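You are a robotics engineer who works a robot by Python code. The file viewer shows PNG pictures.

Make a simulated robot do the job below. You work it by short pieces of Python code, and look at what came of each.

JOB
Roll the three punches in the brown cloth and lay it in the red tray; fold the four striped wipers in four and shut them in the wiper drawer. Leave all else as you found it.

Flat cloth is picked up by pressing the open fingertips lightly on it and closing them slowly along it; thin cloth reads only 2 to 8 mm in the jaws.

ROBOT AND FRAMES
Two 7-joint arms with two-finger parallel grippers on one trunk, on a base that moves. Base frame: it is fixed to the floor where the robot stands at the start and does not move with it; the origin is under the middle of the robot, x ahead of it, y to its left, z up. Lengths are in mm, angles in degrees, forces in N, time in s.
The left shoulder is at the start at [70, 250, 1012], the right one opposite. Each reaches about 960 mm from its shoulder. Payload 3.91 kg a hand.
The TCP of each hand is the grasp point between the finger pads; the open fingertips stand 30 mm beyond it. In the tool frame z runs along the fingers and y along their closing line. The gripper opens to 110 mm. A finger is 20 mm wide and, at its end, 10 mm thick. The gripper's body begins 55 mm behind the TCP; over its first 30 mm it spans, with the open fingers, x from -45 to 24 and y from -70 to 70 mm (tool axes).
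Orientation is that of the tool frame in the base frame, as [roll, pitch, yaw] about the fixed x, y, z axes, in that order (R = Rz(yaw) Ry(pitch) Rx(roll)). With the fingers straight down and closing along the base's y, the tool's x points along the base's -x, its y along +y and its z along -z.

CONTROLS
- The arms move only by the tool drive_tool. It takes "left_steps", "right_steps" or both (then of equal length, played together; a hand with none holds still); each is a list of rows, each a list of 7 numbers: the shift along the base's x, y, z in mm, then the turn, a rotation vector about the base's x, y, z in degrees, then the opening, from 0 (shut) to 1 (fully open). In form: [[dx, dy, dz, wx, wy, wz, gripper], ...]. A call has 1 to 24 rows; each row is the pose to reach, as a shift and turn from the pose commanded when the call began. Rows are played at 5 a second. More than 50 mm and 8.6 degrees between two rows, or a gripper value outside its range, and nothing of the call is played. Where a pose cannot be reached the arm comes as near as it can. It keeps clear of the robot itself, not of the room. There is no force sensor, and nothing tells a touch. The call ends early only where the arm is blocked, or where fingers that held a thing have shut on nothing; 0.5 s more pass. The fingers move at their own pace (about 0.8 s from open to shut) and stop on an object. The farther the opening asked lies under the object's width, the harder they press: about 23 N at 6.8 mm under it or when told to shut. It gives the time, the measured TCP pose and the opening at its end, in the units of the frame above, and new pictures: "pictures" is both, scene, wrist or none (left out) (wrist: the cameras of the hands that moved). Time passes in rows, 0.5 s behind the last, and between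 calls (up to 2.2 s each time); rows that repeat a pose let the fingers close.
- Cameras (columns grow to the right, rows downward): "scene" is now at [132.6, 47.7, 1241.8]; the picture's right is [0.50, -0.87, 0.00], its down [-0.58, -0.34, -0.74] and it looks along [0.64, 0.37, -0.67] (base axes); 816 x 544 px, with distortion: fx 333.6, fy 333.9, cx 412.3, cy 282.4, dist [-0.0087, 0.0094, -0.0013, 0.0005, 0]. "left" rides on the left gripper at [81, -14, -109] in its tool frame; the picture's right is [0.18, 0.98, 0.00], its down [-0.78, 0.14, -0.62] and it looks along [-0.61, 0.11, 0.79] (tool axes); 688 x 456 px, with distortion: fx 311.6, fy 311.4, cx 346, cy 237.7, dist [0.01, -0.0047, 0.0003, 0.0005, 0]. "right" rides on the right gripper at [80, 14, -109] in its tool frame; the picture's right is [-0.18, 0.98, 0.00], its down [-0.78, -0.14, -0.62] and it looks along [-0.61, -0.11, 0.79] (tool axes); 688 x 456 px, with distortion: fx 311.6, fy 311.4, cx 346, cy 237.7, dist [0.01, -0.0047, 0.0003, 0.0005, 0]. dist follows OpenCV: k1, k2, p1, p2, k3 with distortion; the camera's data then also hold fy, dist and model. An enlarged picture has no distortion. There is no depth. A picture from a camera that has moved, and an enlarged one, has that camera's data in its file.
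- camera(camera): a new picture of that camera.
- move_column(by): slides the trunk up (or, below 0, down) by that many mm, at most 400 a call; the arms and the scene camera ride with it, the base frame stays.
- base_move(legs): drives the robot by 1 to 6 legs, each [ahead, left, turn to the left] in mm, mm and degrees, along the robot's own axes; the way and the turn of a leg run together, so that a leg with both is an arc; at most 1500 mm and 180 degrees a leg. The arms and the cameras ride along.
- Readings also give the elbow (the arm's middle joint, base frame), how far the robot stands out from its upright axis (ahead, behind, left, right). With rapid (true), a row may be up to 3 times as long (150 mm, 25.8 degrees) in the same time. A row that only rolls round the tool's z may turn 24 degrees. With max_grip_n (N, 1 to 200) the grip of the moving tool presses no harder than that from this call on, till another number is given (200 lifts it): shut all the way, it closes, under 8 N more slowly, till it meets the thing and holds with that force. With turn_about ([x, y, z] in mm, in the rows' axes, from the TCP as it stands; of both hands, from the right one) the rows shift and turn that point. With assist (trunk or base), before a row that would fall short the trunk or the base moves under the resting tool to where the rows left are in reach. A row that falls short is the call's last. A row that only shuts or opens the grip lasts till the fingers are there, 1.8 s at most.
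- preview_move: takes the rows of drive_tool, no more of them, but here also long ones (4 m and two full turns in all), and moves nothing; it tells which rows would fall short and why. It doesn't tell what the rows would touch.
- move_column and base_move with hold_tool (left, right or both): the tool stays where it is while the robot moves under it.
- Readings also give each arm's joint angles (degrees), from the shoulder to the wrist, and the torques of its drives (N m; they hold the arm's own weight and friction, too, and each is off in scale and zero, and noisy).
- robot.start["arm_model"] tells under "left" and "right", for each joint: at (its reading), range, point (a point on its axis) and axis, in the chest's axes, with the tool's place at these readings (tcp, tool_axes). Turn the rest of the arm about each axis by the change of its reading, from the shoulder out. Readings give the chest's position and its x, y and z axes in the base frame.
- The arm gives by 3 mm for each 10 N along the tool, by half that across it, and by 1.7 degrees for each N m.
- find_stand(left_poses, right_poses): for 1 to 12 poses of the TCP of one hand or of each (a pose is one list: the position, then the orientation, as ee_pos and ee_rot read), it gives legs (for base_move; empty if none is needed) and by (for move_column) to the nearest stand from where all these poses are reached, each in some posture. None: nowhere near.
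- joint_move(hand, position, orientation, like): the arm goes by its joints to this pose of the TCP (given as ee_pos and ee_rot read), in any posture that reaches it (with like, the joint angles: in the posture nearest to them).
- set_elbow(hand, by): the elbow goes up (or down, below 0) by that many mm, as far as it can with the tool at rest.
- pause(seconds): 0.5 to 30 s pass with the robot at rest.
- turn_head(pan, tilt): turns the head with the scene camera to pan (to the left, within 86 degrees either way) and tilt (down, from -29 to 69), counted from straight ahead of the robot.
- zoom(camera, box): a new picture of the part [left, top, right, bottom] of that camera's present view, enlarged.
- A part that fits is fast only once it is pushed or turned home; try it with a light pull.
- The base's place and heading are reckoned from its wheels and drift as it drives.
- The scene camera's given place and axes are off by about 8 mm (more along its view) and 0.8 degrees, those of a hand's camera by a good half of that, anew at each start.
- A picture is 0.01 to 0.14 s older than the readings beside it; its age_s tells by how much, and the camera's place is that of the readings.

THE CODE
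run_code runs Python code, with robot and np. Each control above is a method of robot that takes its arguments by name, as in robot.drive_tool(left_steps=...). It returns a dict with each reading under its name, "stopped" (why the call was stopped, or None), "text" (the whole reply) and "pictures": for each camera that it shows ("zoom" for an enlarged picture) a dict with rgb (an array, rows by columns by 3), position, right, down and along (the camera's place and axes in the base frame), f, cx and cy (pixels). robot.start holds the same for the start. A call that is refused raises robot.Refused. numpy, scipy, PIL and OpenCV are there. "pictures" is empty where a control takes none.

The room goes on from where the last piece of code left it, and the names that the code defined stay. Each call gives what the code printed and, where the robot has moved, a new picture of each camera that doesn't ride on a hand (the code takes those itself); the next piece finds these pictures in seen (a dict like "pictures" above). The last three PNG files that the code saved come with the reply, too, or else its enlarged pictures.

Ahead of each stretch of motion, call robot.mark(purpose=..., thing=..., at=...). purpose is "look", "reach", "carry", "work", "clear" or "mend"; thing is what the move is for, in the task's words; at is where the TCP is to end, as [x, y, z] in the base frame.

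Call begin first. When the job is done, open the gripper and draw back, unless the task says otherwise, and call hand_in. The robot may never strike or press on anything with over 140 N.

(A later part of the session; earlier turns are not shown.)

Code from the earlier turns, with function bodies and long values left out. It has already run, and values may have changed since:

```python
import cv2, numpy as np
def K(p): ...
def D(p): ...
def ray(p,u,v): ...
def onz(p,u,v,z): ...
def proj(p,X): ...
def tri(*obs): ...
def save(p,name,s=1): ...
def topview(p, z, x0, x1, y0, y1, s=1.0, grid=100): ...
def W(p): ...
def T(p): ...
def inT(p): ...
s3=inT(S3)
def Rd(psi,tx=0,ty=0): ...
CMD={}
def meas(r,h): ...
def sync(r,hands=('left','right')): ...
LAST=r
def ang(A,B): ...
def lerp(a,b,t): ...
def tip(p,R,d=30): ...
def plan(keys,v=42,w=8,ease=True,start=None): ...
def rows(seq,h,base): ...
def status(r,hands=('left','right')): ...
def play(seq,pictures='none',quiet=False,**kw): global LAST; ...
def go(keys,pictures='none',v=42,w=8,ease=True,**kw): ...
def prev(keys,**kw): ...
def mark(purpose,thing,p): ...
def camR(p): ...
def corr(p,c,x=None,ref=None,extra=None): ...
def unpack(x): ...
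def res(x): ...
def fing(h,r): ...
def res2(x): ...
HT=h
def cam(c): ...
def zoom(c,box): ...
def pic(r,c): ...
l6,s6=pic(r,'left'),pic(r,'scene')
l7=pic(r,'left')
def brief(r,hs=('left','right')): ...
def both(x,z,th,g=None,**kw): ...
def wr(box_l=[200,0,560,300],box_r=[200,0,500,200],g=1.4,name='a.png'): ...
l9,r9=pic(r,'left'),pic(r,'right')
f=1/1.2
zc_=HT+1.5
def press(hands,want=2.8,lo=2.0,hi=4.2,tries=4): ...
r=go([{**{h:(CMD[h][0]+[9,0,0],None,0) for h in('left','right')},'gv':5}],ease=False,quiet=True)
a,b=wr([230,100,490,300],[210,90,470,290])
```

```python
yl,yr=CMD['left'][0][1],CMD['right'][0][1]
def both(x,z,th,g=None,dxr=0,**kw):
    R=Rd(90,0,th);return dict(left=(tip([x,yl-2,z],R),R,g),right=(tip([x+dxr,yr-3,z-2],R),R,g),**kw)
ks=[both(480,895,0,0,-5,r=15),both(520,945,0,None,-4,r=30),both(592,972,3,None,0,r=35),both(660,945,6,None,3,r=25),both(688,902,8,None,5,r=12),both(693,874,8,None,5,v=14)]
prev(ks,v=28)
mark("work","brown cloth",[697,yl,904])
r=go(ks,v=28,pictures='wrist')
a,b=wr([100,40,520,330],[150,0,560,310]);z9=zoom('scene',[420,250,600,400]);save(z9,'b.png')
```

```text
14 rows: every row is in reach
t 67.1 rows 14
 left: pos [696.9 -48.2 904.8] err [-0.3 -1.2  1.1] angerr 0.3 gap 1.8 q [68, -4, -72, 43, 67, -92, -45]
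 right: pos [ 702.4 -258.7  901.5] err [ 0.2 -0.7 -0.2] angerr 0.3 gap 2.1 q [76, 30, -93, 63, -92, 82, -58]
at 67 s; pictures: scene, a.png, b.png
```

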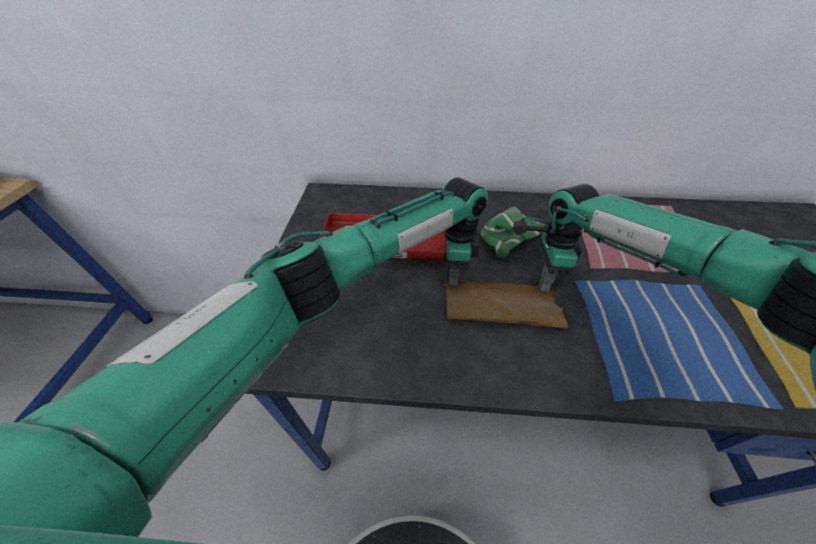

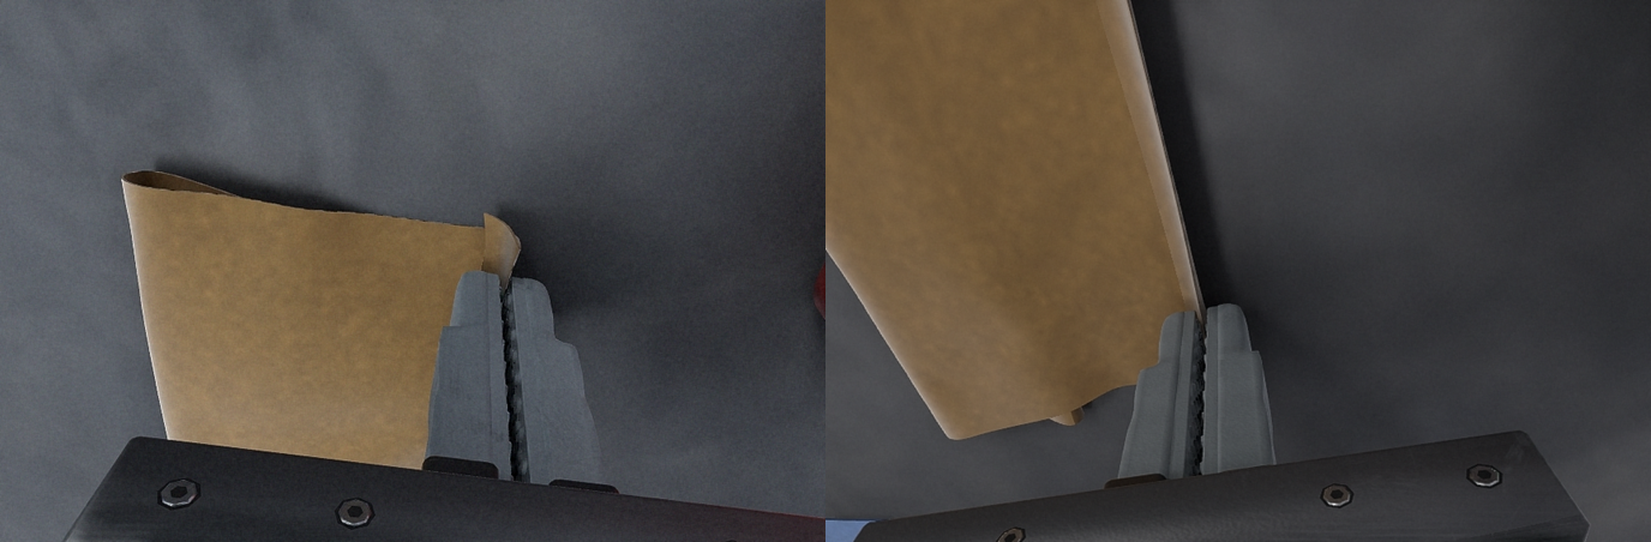

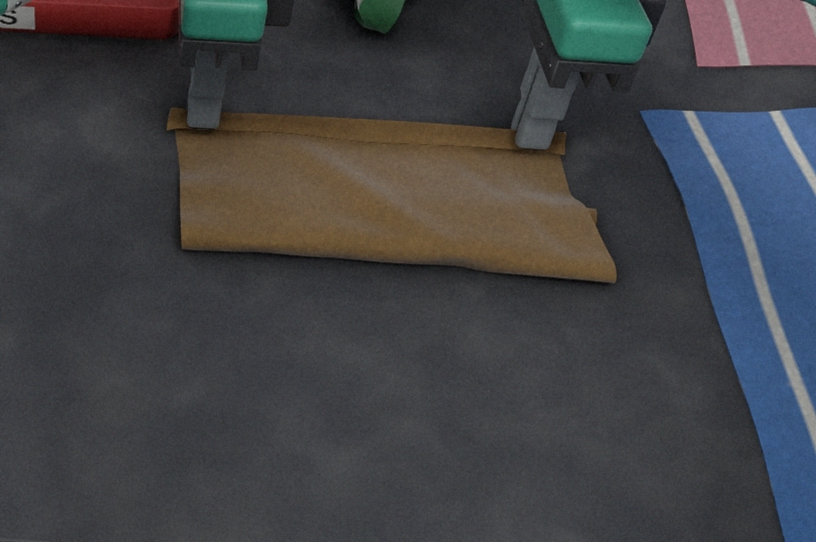

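```python
mark("clear","brown cloth",[725,yl,915])
r=go([both(694,872,8,14,5,gv=7),both(722,873,8,16,5,v=12,r=6),both(728,900,6,20,5,v=20)],ease=False,quiet=True)
mark("reach","brown cloth with the punches",[615,-157,950])
r=go([dict(left=([690,-70,955],Rd(90),45),right=([680,-330,965],Rd(90,15,0),40),r=25),dict(left=([617,-157,950],Rd(90),66),right=([590,-420,975],Rd(90,35,0),50))],pictures='both')
l10=pic(r,'left');a,b=wr([150,0,560,330],[150,0,560,250]);z9=zoom('scene',[420,250,600,370]);save(z9,'b.png')
save(np.clip(np.hstack([topview(l10,HT+12,560,760,-320,0,2,50),topview(z9,HT+12,560,760,-320,0,2,50)])*1.3,0,255),'c.png')
```

```text
t 71.8 rows 7
 left: pos [ 615.6 -158.1  950.8] err [-1.4 -1.1  0.8] angerr 0.2 gap 65.9 q [68, -8, -76, 60, 63, -93, -25]
 right: pos [ 589.3 -421.8  975.7] err [-0.7 -1.8  0.7] angerr 0.1 gap 48.7 q [66, 67, -76, 84, -63, 72, -82]
at 72 s; pictures: scene, a.png, b.png, c.png
```

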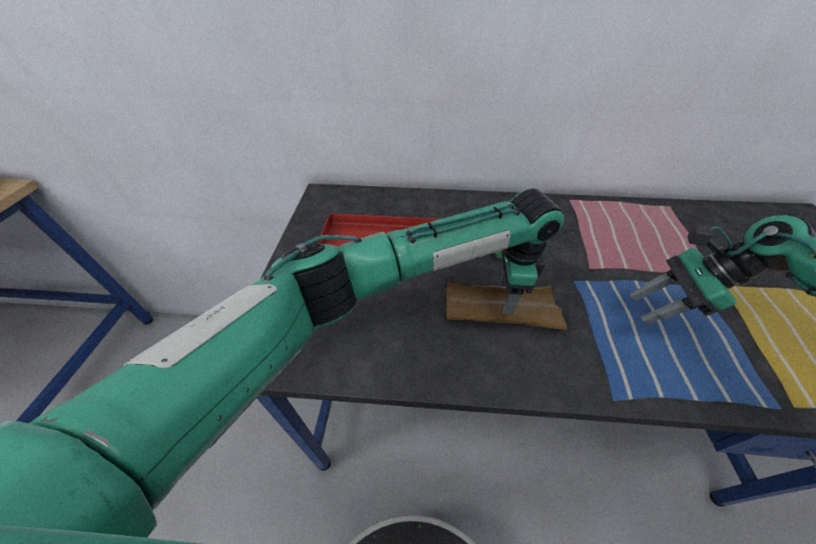

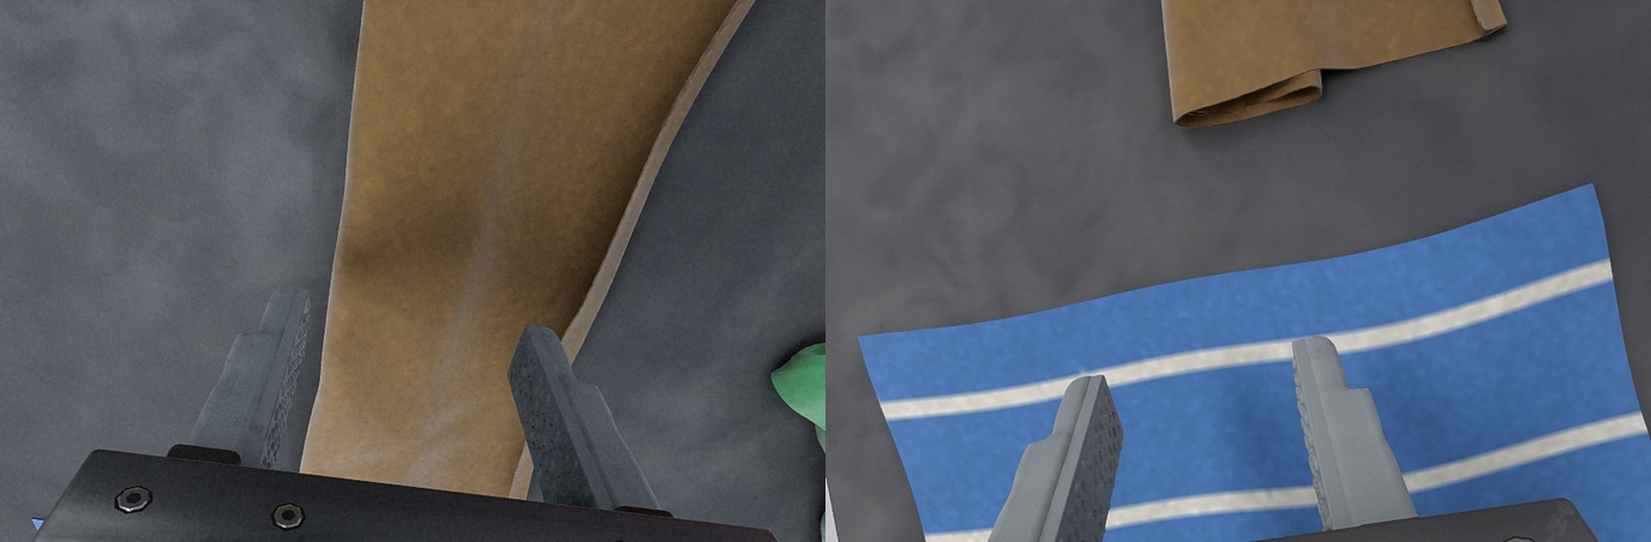

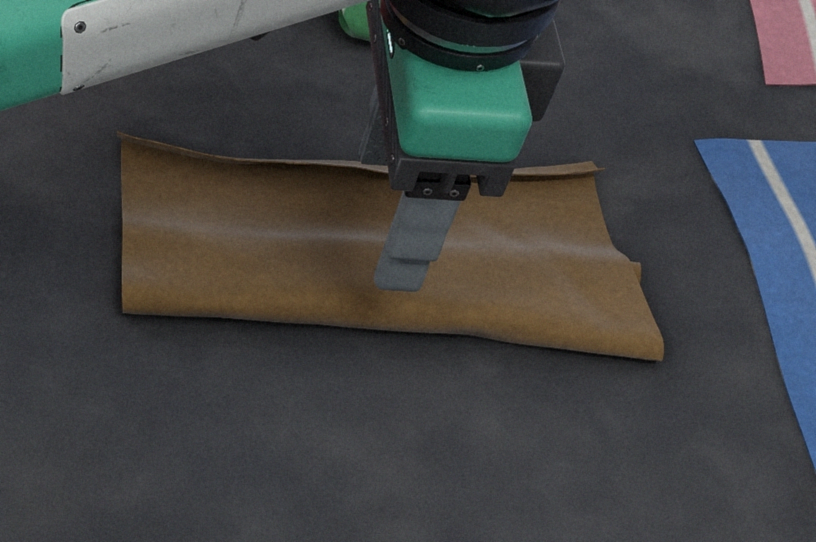

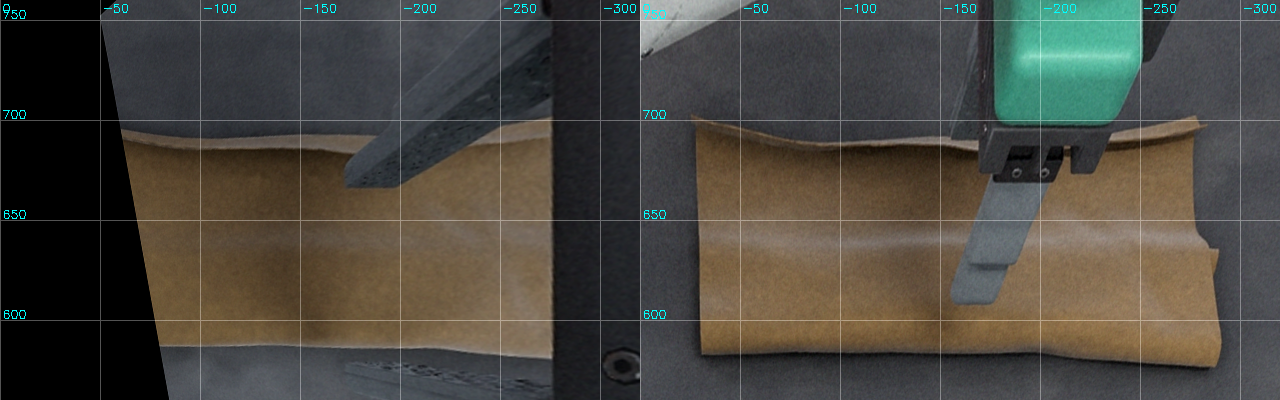

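```python
s_=corr(s3,'scene');s6c=s6
for hh in(895,900,905): print(hh,[onz(s6,u,vv,hh)[:2] for u,vv in((329,214),(449,219),(448,251),(318,243))])
print('base',onz(s6,323,253,HT),onz(s6,445,261,HT))
mark("reach","brown cloth with the punches",[614,-157,896])
r=go([dict(left=([614,-157,896.5],None,66),v=18)])
r=go([dict(left=([614,-157,896],None,25),gv=8)],ease=False);brief(r,['left'])
mark("carry","brown cloth with the punches",[625,-150,990])
r=go([dict(left=([622,-157,925],None,25),v=14,r=10),dict(left=([630,-150,992],None,25),v=22)],pictures='wrist');brief(r,['left'])
a,b=wr([150,0,560,330],[150,0,560,250]);z9=zoom('scene',[420,230,620,370]);save(z9,'b.png')
```

```text
895 [array([905. , 314.7]), array([910.8, -27.3]), array([779.8, -26.7]), array([781.5, 312.4])]
900 [array([898.5, 312.1]), array([904.4, -27. ]), array([774.5, -26.4]), array([776.1, 309.8])]
905 [array([892.1, 309.5]), array([897.9, -26.7]), array([769.1, -26.1]), array([770.7, 307.2])]
base [778.5 305.  862.5] [775.9 -21.5 862.5]
t 73.0 rows 4
 left: pos [ 612.1 -158.   897.5] err [-1.9 -1.   1. ] angerr 0.2 gap 65.9 q [65, -8, -78, 57, 60, -89, -26]
t 75.3 rows 6
 left: pos [ 612.2 -158.5  897.9] err [-1.8 -1.5  1.9] angerr 0.3 gap 43.7 q [65, -9, -78, 57, 60, -89, -27]
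left err [-1.8 -1.5  1.9] z 897.9 tq [33.32, -4.9, 2.34, 5.26] gap 43.7
t 77.4 rows 7
 left: pos [ 628.4 -151.3  993.5] err [-1.6 -1.3  1.5] angerr 0.4 gap 43.5 q [72, -7, -74, 61, 65, -96, -25]
left err [-1.6 -1.3  1.5] z 993.5 tq [40.05, -3.86, 4.46, 6.52] gap 43.5
at 78 s; pictures: scene, a.png, b.png
```

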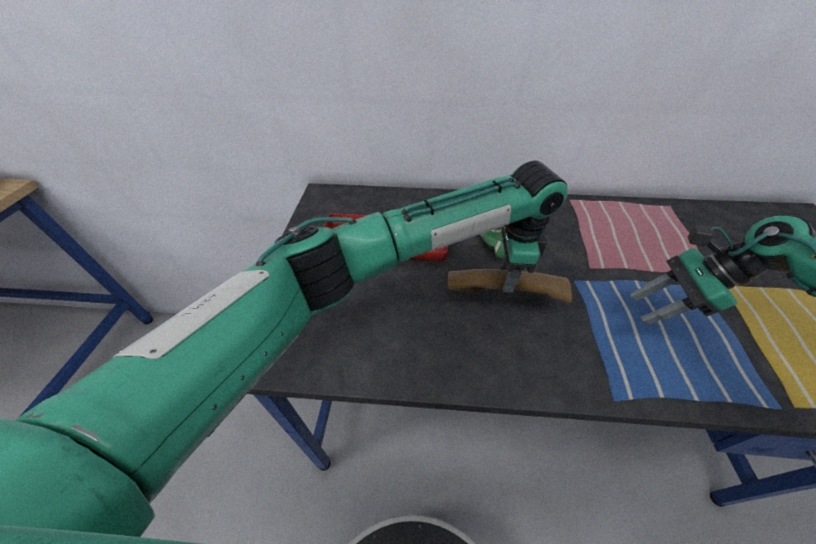

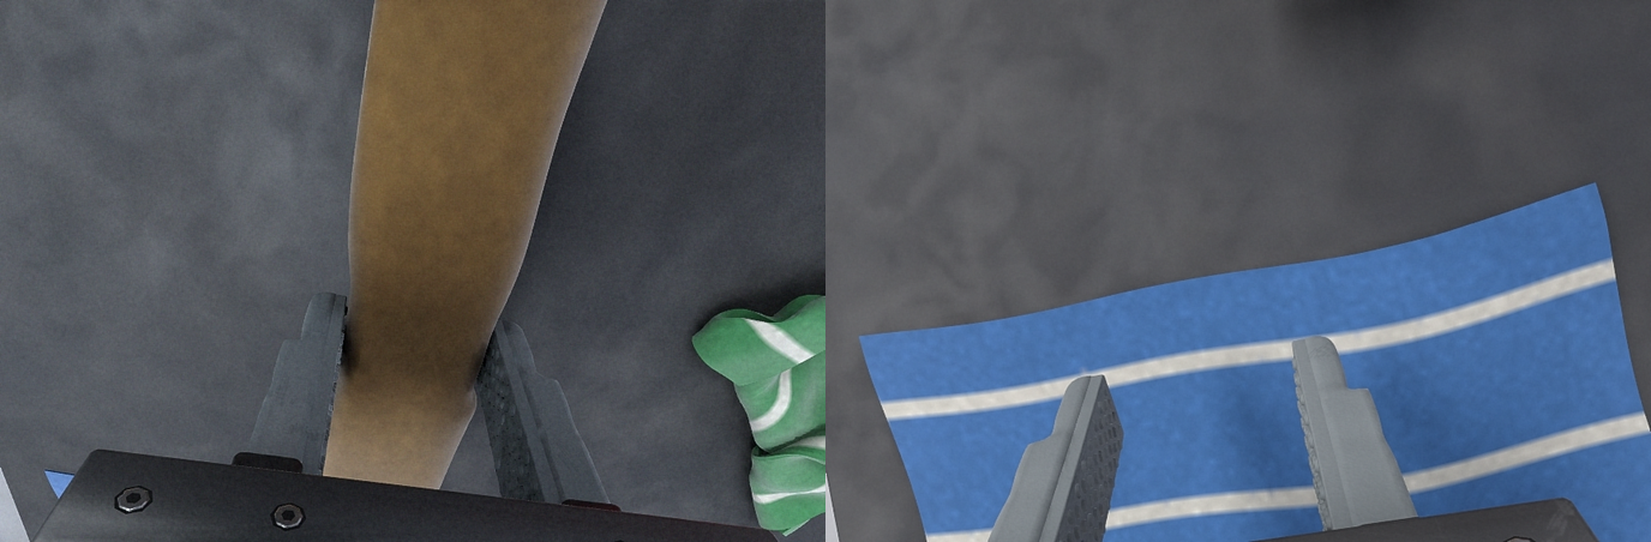

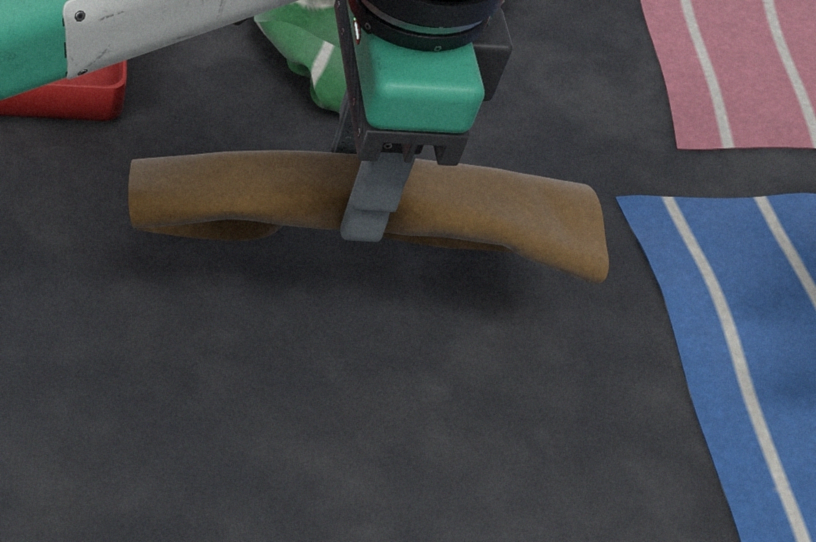

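```python
mark("carry","brown cloth with the punches to the red tray",[800,142,1015])
r=go([dict(left=([640,-60,1015],None,25),r=40),dict(left=([650,142,1015],None,25))],v=35)
r=robot.base_move(legs=[[150,0,0]]);LAST=r;sync(r);status(r);print(r['robot x, y, heading'],T([*r['robot x, y, heading'][:2],0]),r['stopped'])
l11=cam('left');save(np.clip(l11['rgb']*1.3,0,255),'a.png',1.3);z11=zoom('scene',[250,190,560,380]);save(z11,'b.png')
```

```text
t 80.7 rows 10
 left: pos [ 648.2  141.5 1015.7] err [-1.8 -0.5  0.7] angerr 0.2 gap 43.5 q [69, 29, -68, 88, 71, -100, -36]
 left: pos [ 798.1  139.8 1015.6] err [0. 0. 0.] angerr 0.0 gap 43.5 q [69, 29, -68, 88, 71, -100, -36]
 right: pos [ 738.  -421.8  974.8] err [0. 0. 0.] angerr 0.0 gap 48.7 q [65, 67, -76, 84, -63, 72, -83]
[150.9, 1079.3, 14.1] [149.2  -2.1   0. ] None
at 88 s; pictures: scene, a.png, b.png
```

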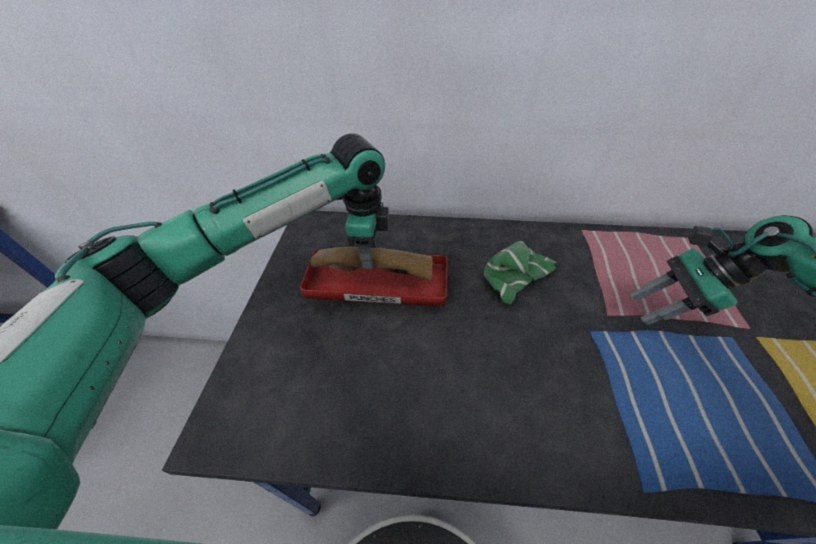

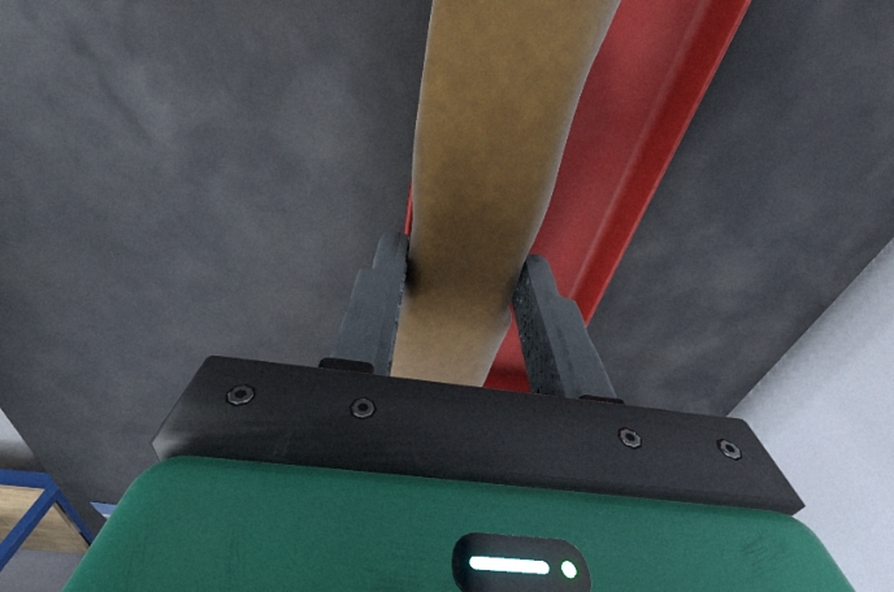

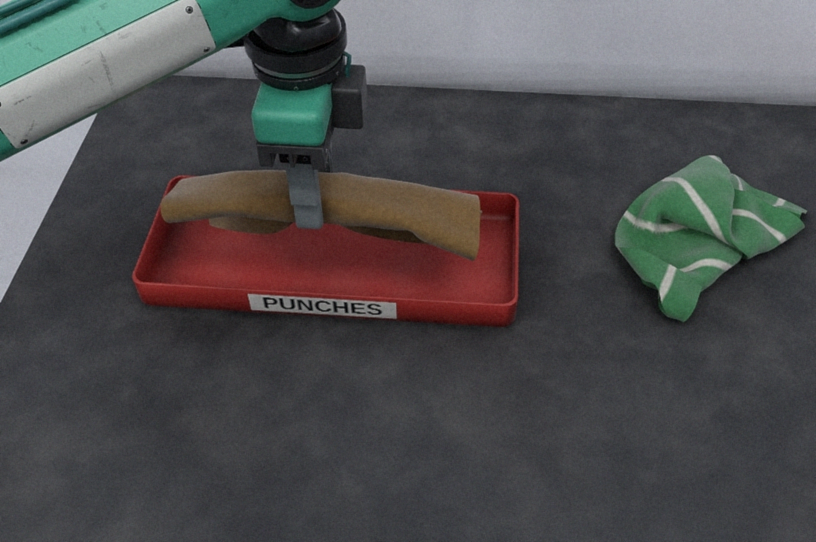

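```python
print('near rim/base', [onz(z11,u,vv,HT) for u,vv in((200,308),(450,323))])
for hh in(890,895,900): print(hh,'near',[onz(z11,u,vv,hh)[:2] for u,vv in((200,287),(450,303))],'far',onz(z11,495,193,hh)[:2],'far by hand',onz(l11,750/1.3,0,hh)[:2],onz(l11,590/1.3,320/1.3,hh)[:2],'sides',onz(z11,150,230,hh)[1],onz(z11,519,250,hh)[1])
def onx(p,u,v,x):
    o,d=ray(p,u,v); return o+d*(x-o[0])/d[0]
def ony(p,u,v,y):
    o,d=ray(p,u,v); return o+d*(y-o[1])/d[1]
print('tail',onx(z11,250,234,820),onx(z11,400,242,820),'ends',onx(z11,163,218,778),onx(z11,477,260,772))
```

```text
near rim/base [array([772.8, 255.1, 862.5]), array([774.8,  29.4, 862.5])]
890 near [array([775. , 250.2]), array([775.4,  29.9])] far [915.2  -4. ] far by hand [911.6 244.1] [913.9  54.1] sides 314.4396345894401 -28.389676000293388
895 near [array([770.9, 248.1]), array([771.4,  29.7])] far [910.   -3.9] far by hand [908.7 243.6] [911.   57.7] sides 311.8331874318615 -28.093452173247005
900 near [array([766.9, 246. ]), array([767.4,  29.5])] far [904.8  -3.8] far by hand [905.9 243.1] [908.   61.3] sides 309.2267402742828 -27.797228346200622
tail [820.  211.8 913.7] [820.   77.5 915.3] ends [778.  265.  972.3] [772.    8.9 951.8]
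at 88 s; pictures: none, as the robot has not moved
```

```python
mark("carry","brown cloth with the punches to the red tray",[848,143,902])
ks=[dict(left=([786,143,975],Rd(90),25),r=12),dict(left=([809,143,951],None,25),v=14,r=8),dict(left=([834,143,926],None,25),v=14,r=8),dict(left=([847,143,910],None,25),v=12,r=4),dict(left=([849,143,902],None,25),v=8)]
r=go(ks,v=25);brief(r,['left'])
l11=cam('left');save(np.clip(l11['rgb']*1.3,0,255),'a.png',1.3);z11=zoom('scene',[290,220,470,340]);save(z11,'b.png')
```

```text
t 90.5 rows 11
 left: pos [848.1 143.2 905.8] err [-0.9  0.2  3.8] angerr 0.4 gap 43.5 q [64, 23, -71, 70, 65, -89, -47]
left err [-0.9  0.2  3.8] z 905.8 tq [35.32, 2.51, 3.34, 5.37] gap 43.5
at 90 s; pictures: scene, a.png, b.png
```

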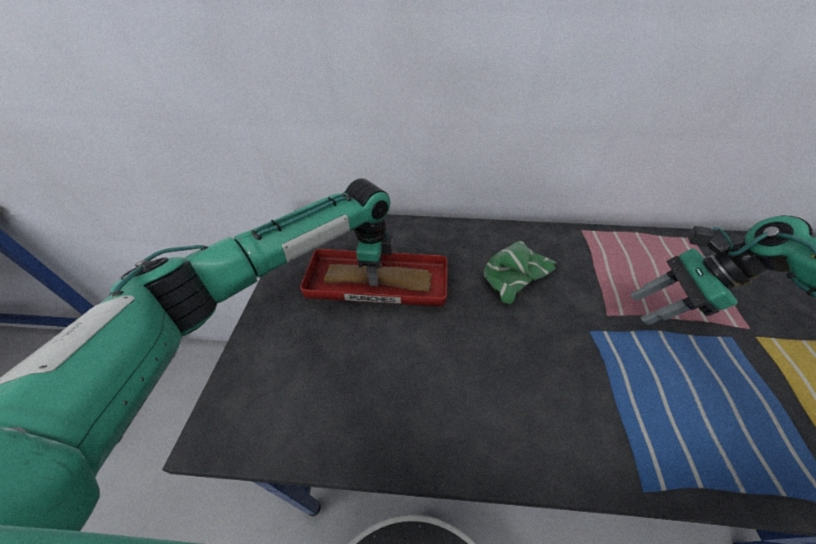

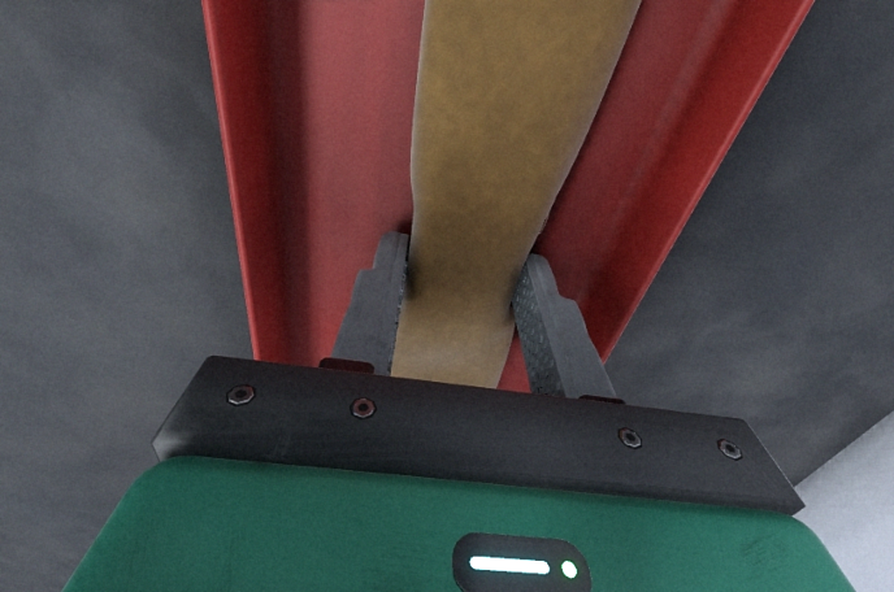

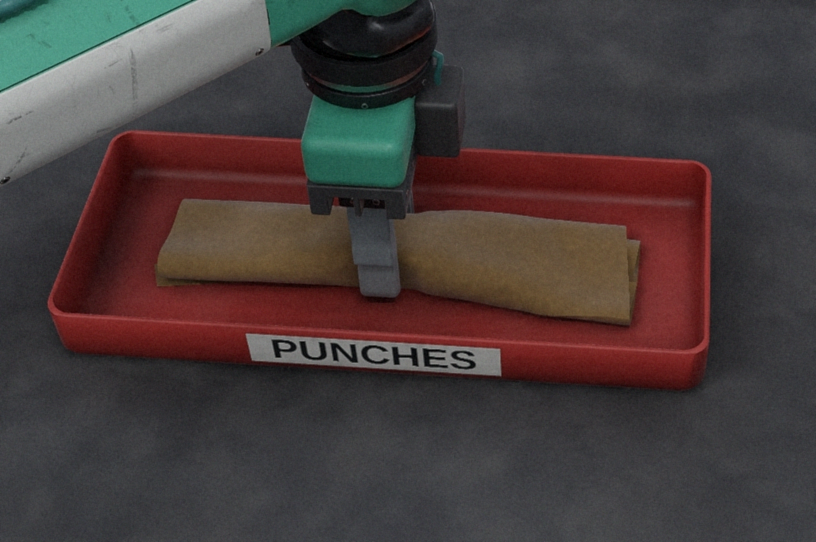

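```python
mark("clear","brown cloth with the punches",[790,110,1000])
r=go([dict(left=([849,143,904],None,58),gv=10)],ease=False,quiet=True)
r=go([dict(left=([849,143,955],None,58),r=25,v=30),dict(left=([760,120,1000],Rd(100),50))],pictures='wrist')
z11=zoom('scene',[290,220,470,340]);save(z11,'b.png')
zg=zoom('scene',[465,230,580,310]);save(zg,'a.png',1.4)
save(topview(zg,HT+15,780,1020,-340,-90,3.5,50),'c.png')
```

```text
t 93.5 rows 5
 left: pos [ 759.   120.1 1000.9] err [-1.   0.1  0.9] angerr 0.4 gap 49.1 q [65, 29, -67, 94, 68, -101, -21]
at 94 s; pictures: scene, b.png, a.png, c.png
```

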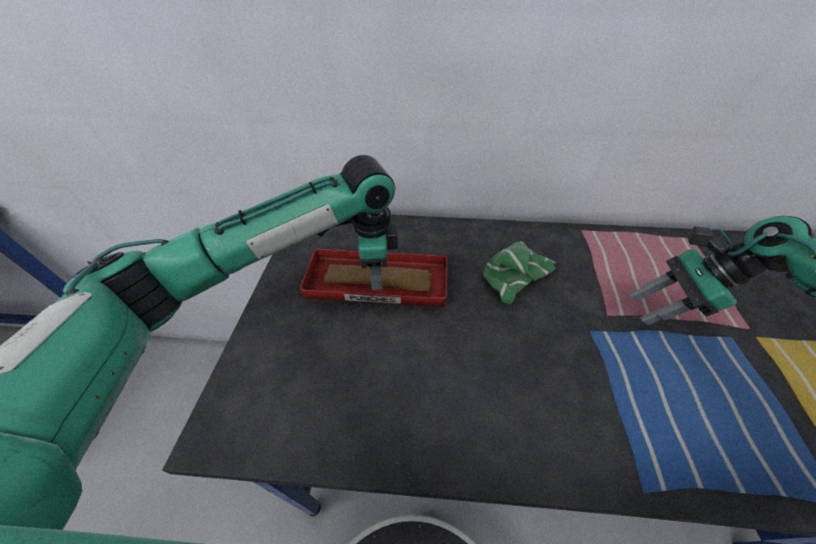

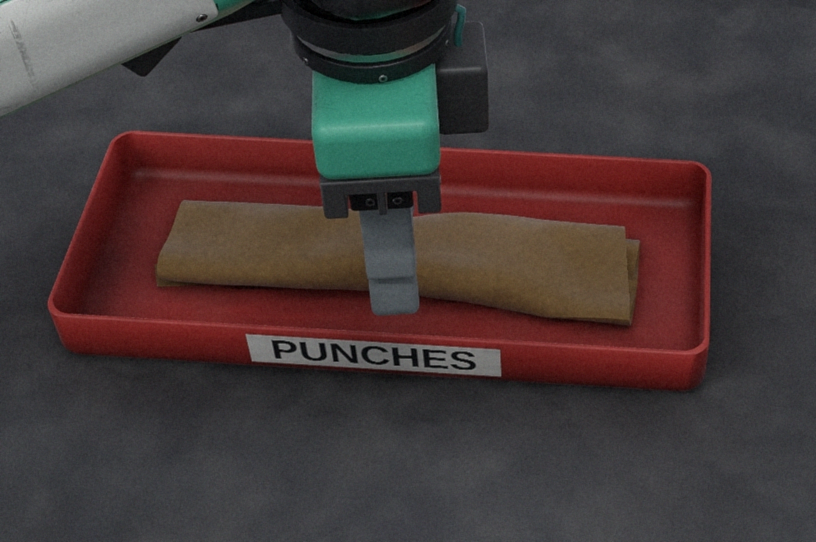

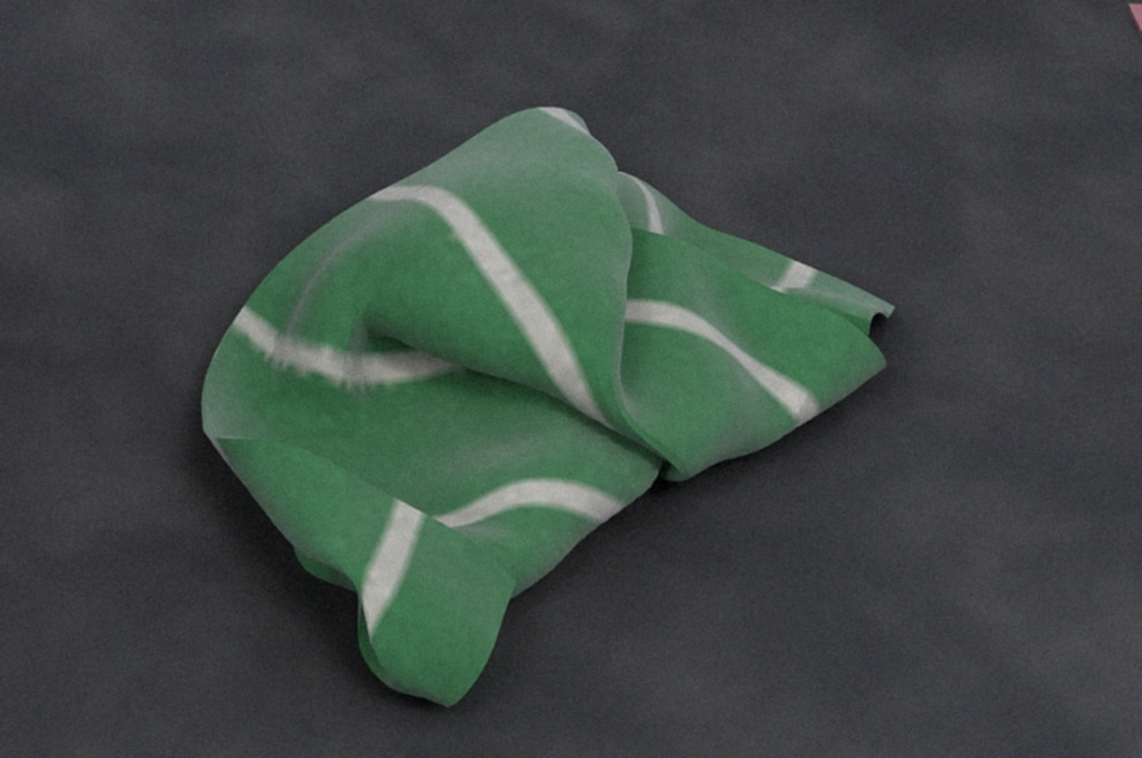

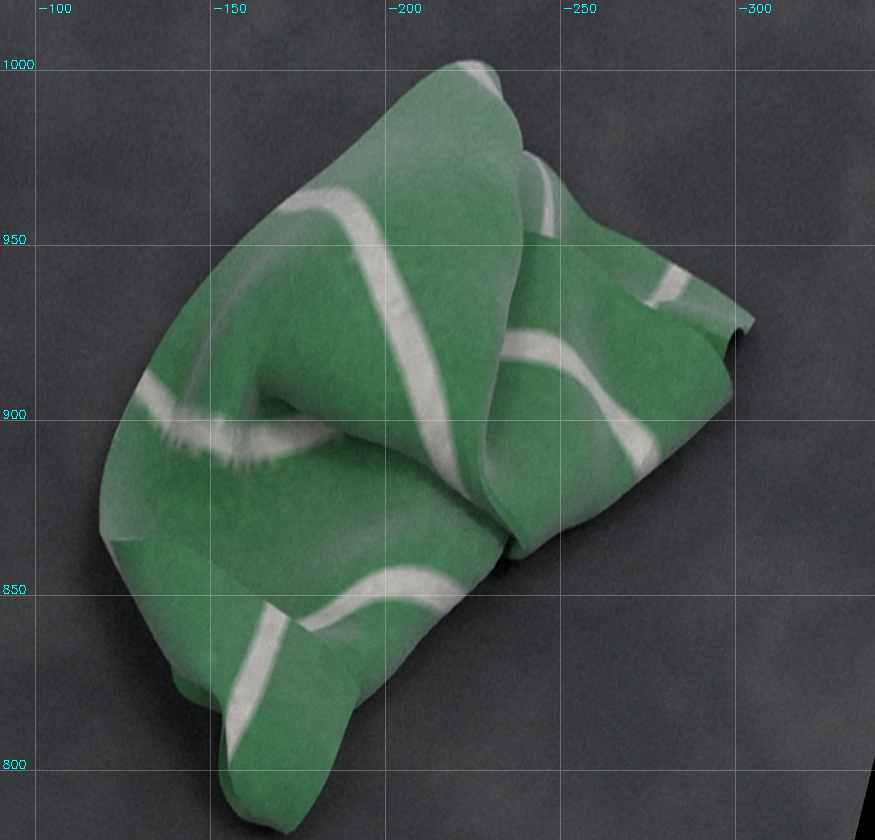

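```python
mark("reach","green striped wiper",[850,-120,1000])
r=robot.base_move(legs=[[0,-190,0]]);LAST=r;sync(r);status(r);print(T([*r['robot x, y, heading'][:2],0]),r['robot x, y, heading'][2],r['stopped'])
zg2=zoom('scene',[385,225,500,305]);save(zg2,'b.png',1.4)
ks=[dict(left=([830,-95,1005],Rd(65),36),right=([915,-320,1000],Rd(60),36))]
prev(ks)
```

```text
left: pos [ 757.4  -65.3 1001. ] err [0. 0. 0.] angerr 0.0 gap 49.1 q [65, 29, -67, 94, 69, -101, -21]
 right: pos [ 736.7 -607.7  975.4] err [0. 0. 0.] angerr 0.0 gap 48.7 q [65, 67, -76, 84, -63, 72, -83]
[ 150.  -193.7    0. ] 14.4 None
9 rows: every row is in reach
at 96 s; pictures: scene, b.png
```

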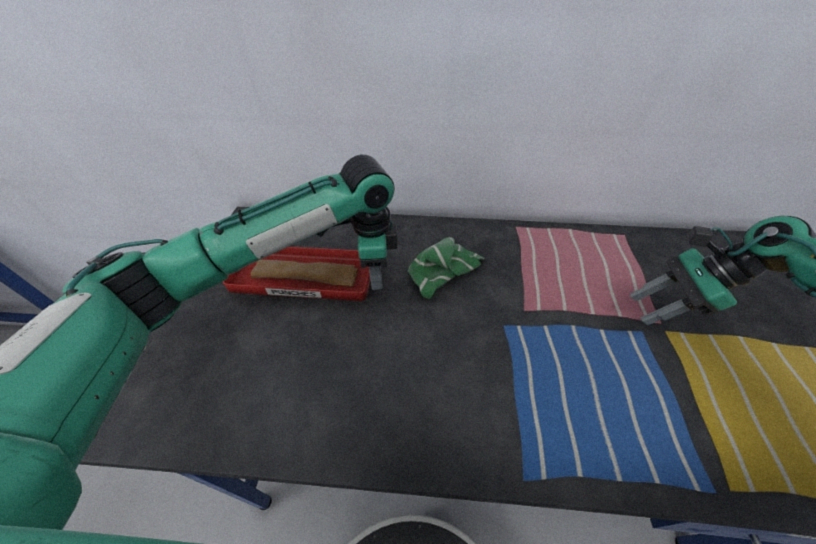

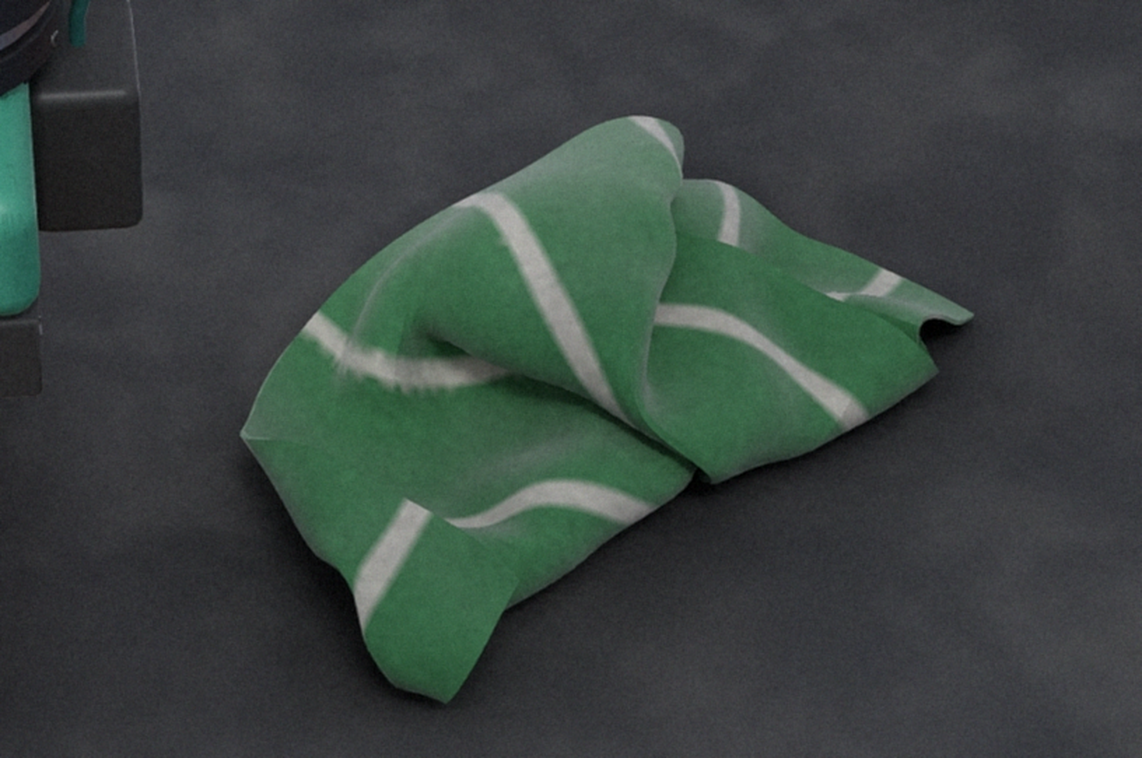

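```python
f=1/1.4
print('A',tri((zg,515*f,575*f),(zg2,513*f,577*f),(l7,912/1.5,428/1.5)))
print('stripe end',tri((zg,408*f,507*f),(zg2,417*f,506*f),(l7,1000/1.5,405/1.5)))
print('near tip',tri((zg,450*f,706*f),(zg2,447*f,702*f),(l7,867/1.5,381/1.5)))
print('B',tri((zg,895*f,308*f),(zg2,974*f,317*f)),'B stripe',tri((zg,805*f,267*f),(zg2,891*f,272*f)))
mark("reach","green striped wiper",[815,-150,985])
r=go([dict(left=([805,-140,985],Rd(65),36),right=([920,-335,985],Rd(60),36))],pictures='wrist')
la,ra=pic(r,'left'),pic(r,'right')
a,b=wr([200,60,600,360],[150,0,550,300],g=1.3)
```

```text
A (array([ 814.5, -191.2,  884.8]), [3.2740972340889742, 2.2392098278425867, 5.3438822088035804])
stripe end (array([ 830.9, -166.1,  890.9]), [2.35014129852056, 2.0930361172440226, 4.404179167543613])
near tip (array([ 782.2, -175. ,  875.5]), [2.173879430104075, 0.6005600190140962, 2.2813788300205053])
B (array([ 943.5, -313.6,  862.2]), [0.45964180888726847, 0.45964180888692147]) B stripe (array([ 955.6, -290.6,  865.2]), [0.18425368700230654, 0.1842536870020608])
t 98.6 rows 9
 left: pos [ 805.4 -140.5  984.6] err [ 0.4 -0.5 -0.4] angerr 0.1 gap 36.1 q [70, 17, -72, 78, 68, -96, -58]
 right: pos [ 920.3 -333.9  984.6] err [ 0.3  1.1 -0.4] angerr 0.1 gap 35.7 q [83, 16, -91, 51, -94, 83, -24]
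at 99 s; pictures: scene, a.png
```

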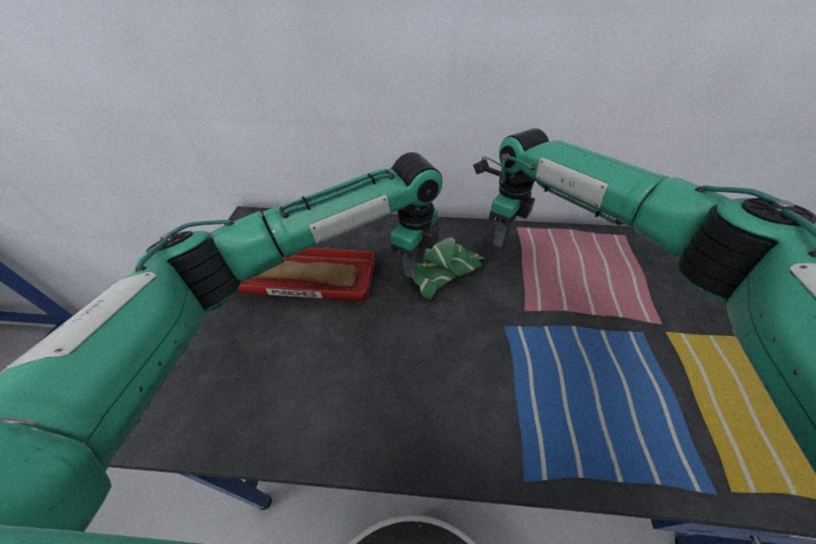

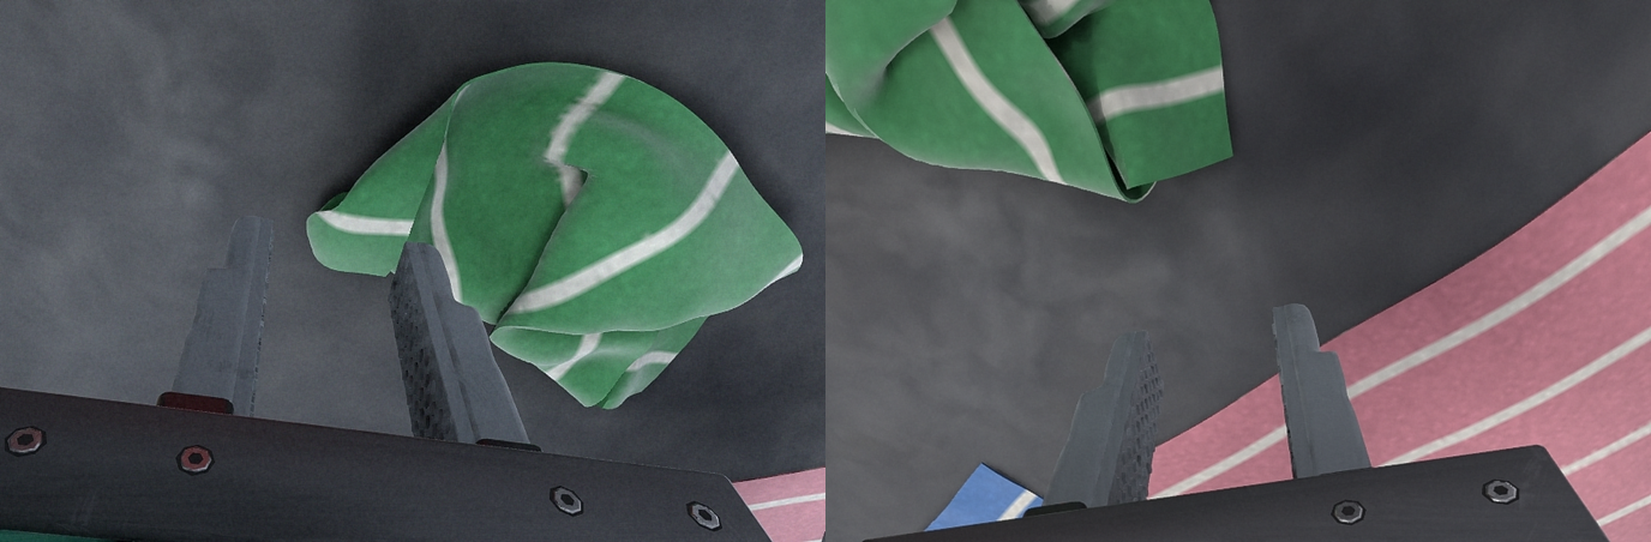

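```python
f=1/1.2;g_=1/1.4
print('B',tri((b,(1232-826)*f,156*f),(zg2,974*g_,317*g_)),'stripe',tri((b,(1222-826)*f,79*f),(zg2,891*g_,272*g_)))
for zz_ in(864,868): print(zz_,[onz(b,(u-826)*f,vv*f,zz_)[:2] for u,vv in((1232,156),(1222,79),(1160,178),(1128,188),(1100,104))])
print('upper edge',tri((b,(1135-826)*f,202*f),(zg2,938*g_,371*g_)))
```

```text
B (array([ 944.6, -313.2,  860.5]), [0.6360175385700108, 0.6360175385700536]) stripe (array([ 958.7, -290.8,  862.6]), [0.29499498589623757, 0.2949949858964075])
864 [array([ 945.2, -312. ]), array([ 958.8, -290.4]), array([ 918.5, -299.8]), array([ 906.2, -294.2]), array([ 919.8, -267.5])]
868 [array([ 945.7, -311.3]), array([ 959.1, -290.1]), array([ 919.5, -299.3]), array([ 907.4, -293.8]), array([ 920.8, -267.6])]
upper edge (array([ 907.8, -299.2,  875.1]), [0.7934412318832567, 0.7934412318832437])
at 99 s; pictures: none, as the robot has not moved
```

```python
e1=np.array([.53,.85,0]);pc=np.array([943.5,-291.6,0])
ks=[dict(left=([700,10,1040],Rd(120),40),right=(pc+[0,0,925],Rd(-32),24),r=10),dict(right=(pc+[0,0,901],None,24),v=20),dict(right=(pc+[0,0,891],None,24),v=8)]
prev(ks)
mark("reach","green striped wiper",pc+[0,0,891])
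r=go(ks,quiet=True);brief(r,['right']);press(['right'])
r=go([dict(right=(CMD['right'][0]+9*e1,None,0),gv=5)],ease=False);
b=zoom('right',[180,60,500,320]);save(b,'a.png',1.3)
```

```text
15 rows: every row is in reach
right err [1.8 2.2 3.5] z 894.5 tq [23.89, 0.8, 3.53, 1.45] gap 23.0
right err [1.8 2.2 3.5] z 894.5 tq [23.89, 0.8, 3.53, 1.45] gap 23.0
t 104.4 rows 5
 right: pos [ 951.6 -281.4  894.1] err [3.4 2.5 3.1] angerr 0.4 gap 2.1 q [76, -7, -90, 10, -94, 77, 50]
at 104 s; pictures: scene, a.png
```

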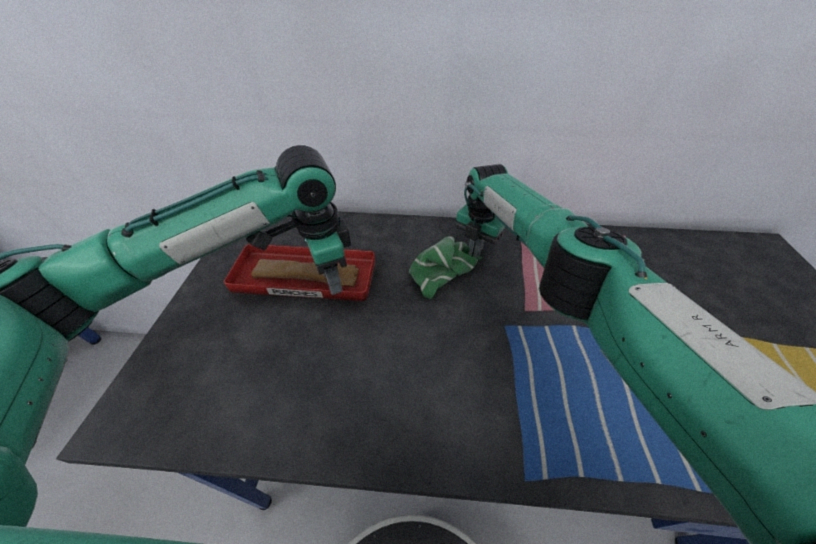

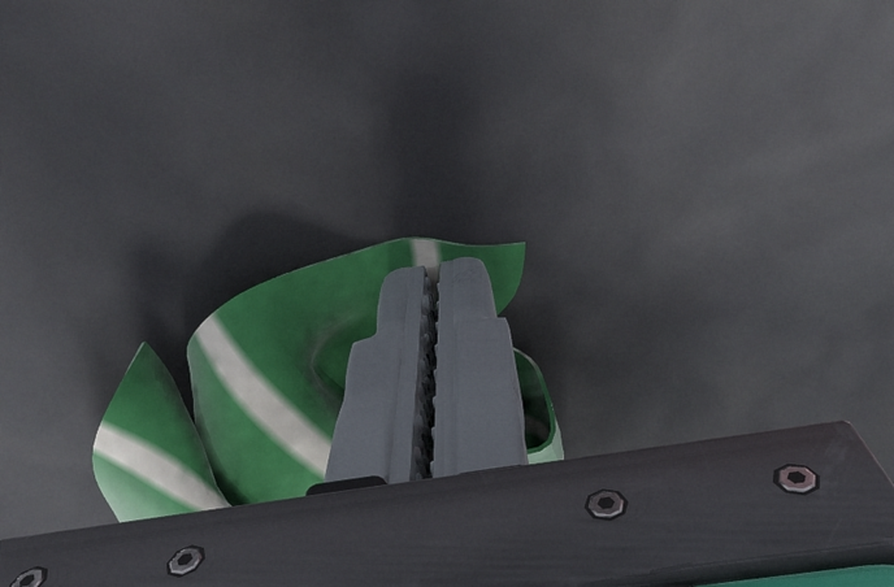

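```python
mark("work","green striped wiper",[720,-290,1350])
r=go([dict(right=([940,-285,950],Rd(-30),0),v=20,r=30),dict(right=([830,-290,1180],Rd(-10),0),r=80),dict(right=([720,-290,1350],Rd(0),0))],v=40,pictures='both')
lh=cam('left');save(np.clip(lh['rgb']*1.2,0,255),'a.png',1.2)
```

```text
t 108.6 rows 16
 right: pos [ 720.2 -290.3 1350.6] err [ 0.2 -0.3  0.6] angerr 0.3 gap 0.0 q [120, 27, -92, 87, -64, 103, 63]
at 109 s; pictures: scene, a.png
```

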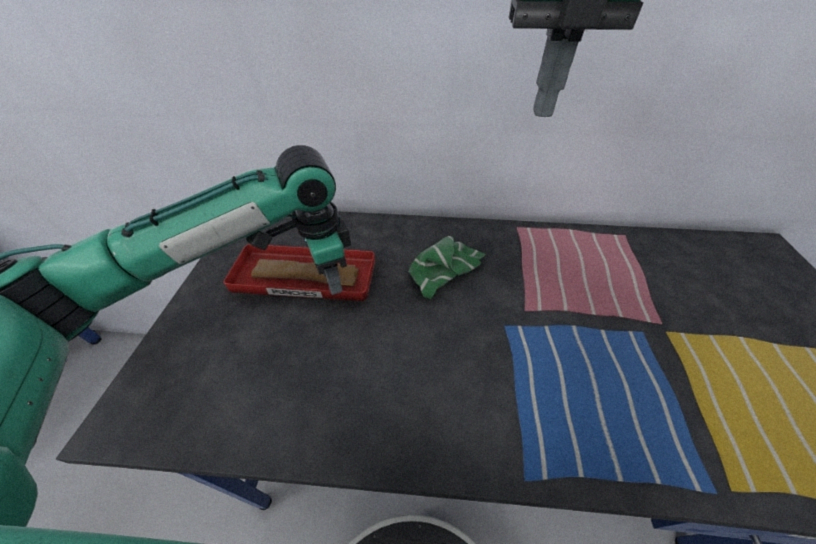

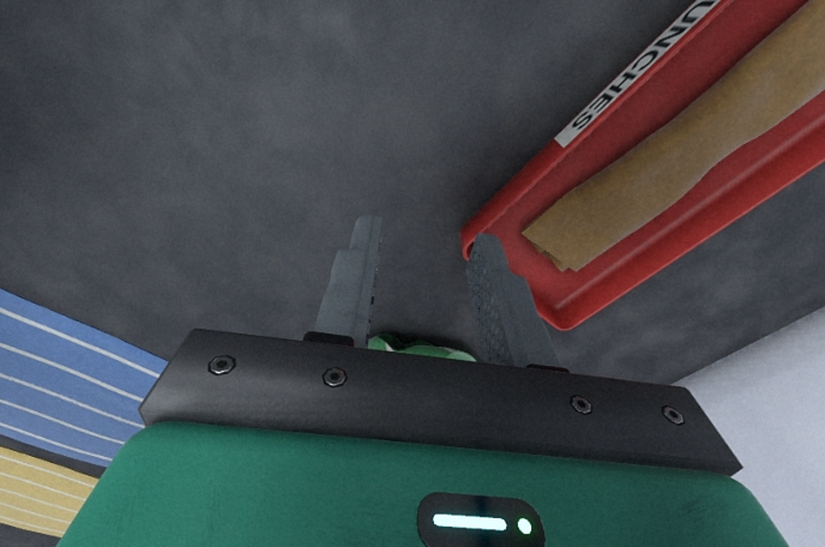

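```python
zg3=zoom('scene',[385,220,500,300]);save(zg3,'a.png',1.3)
rr=cam('right');u,vv=proj(rr,[900,-230,875])[0];print(u,vv)
save(rr,'c.png')
if 0<u<688 and 0<vv<456:
    zr3=zoom('right',[max(0,u-90),max(0,vv-70),min(688,u+90),min(456,vv+70)]);save(zr3,'b.png',1.5)
```

```text
273.0636044886396 -85.26945413806192
at 109 s; pictures: a.png, c.png
```

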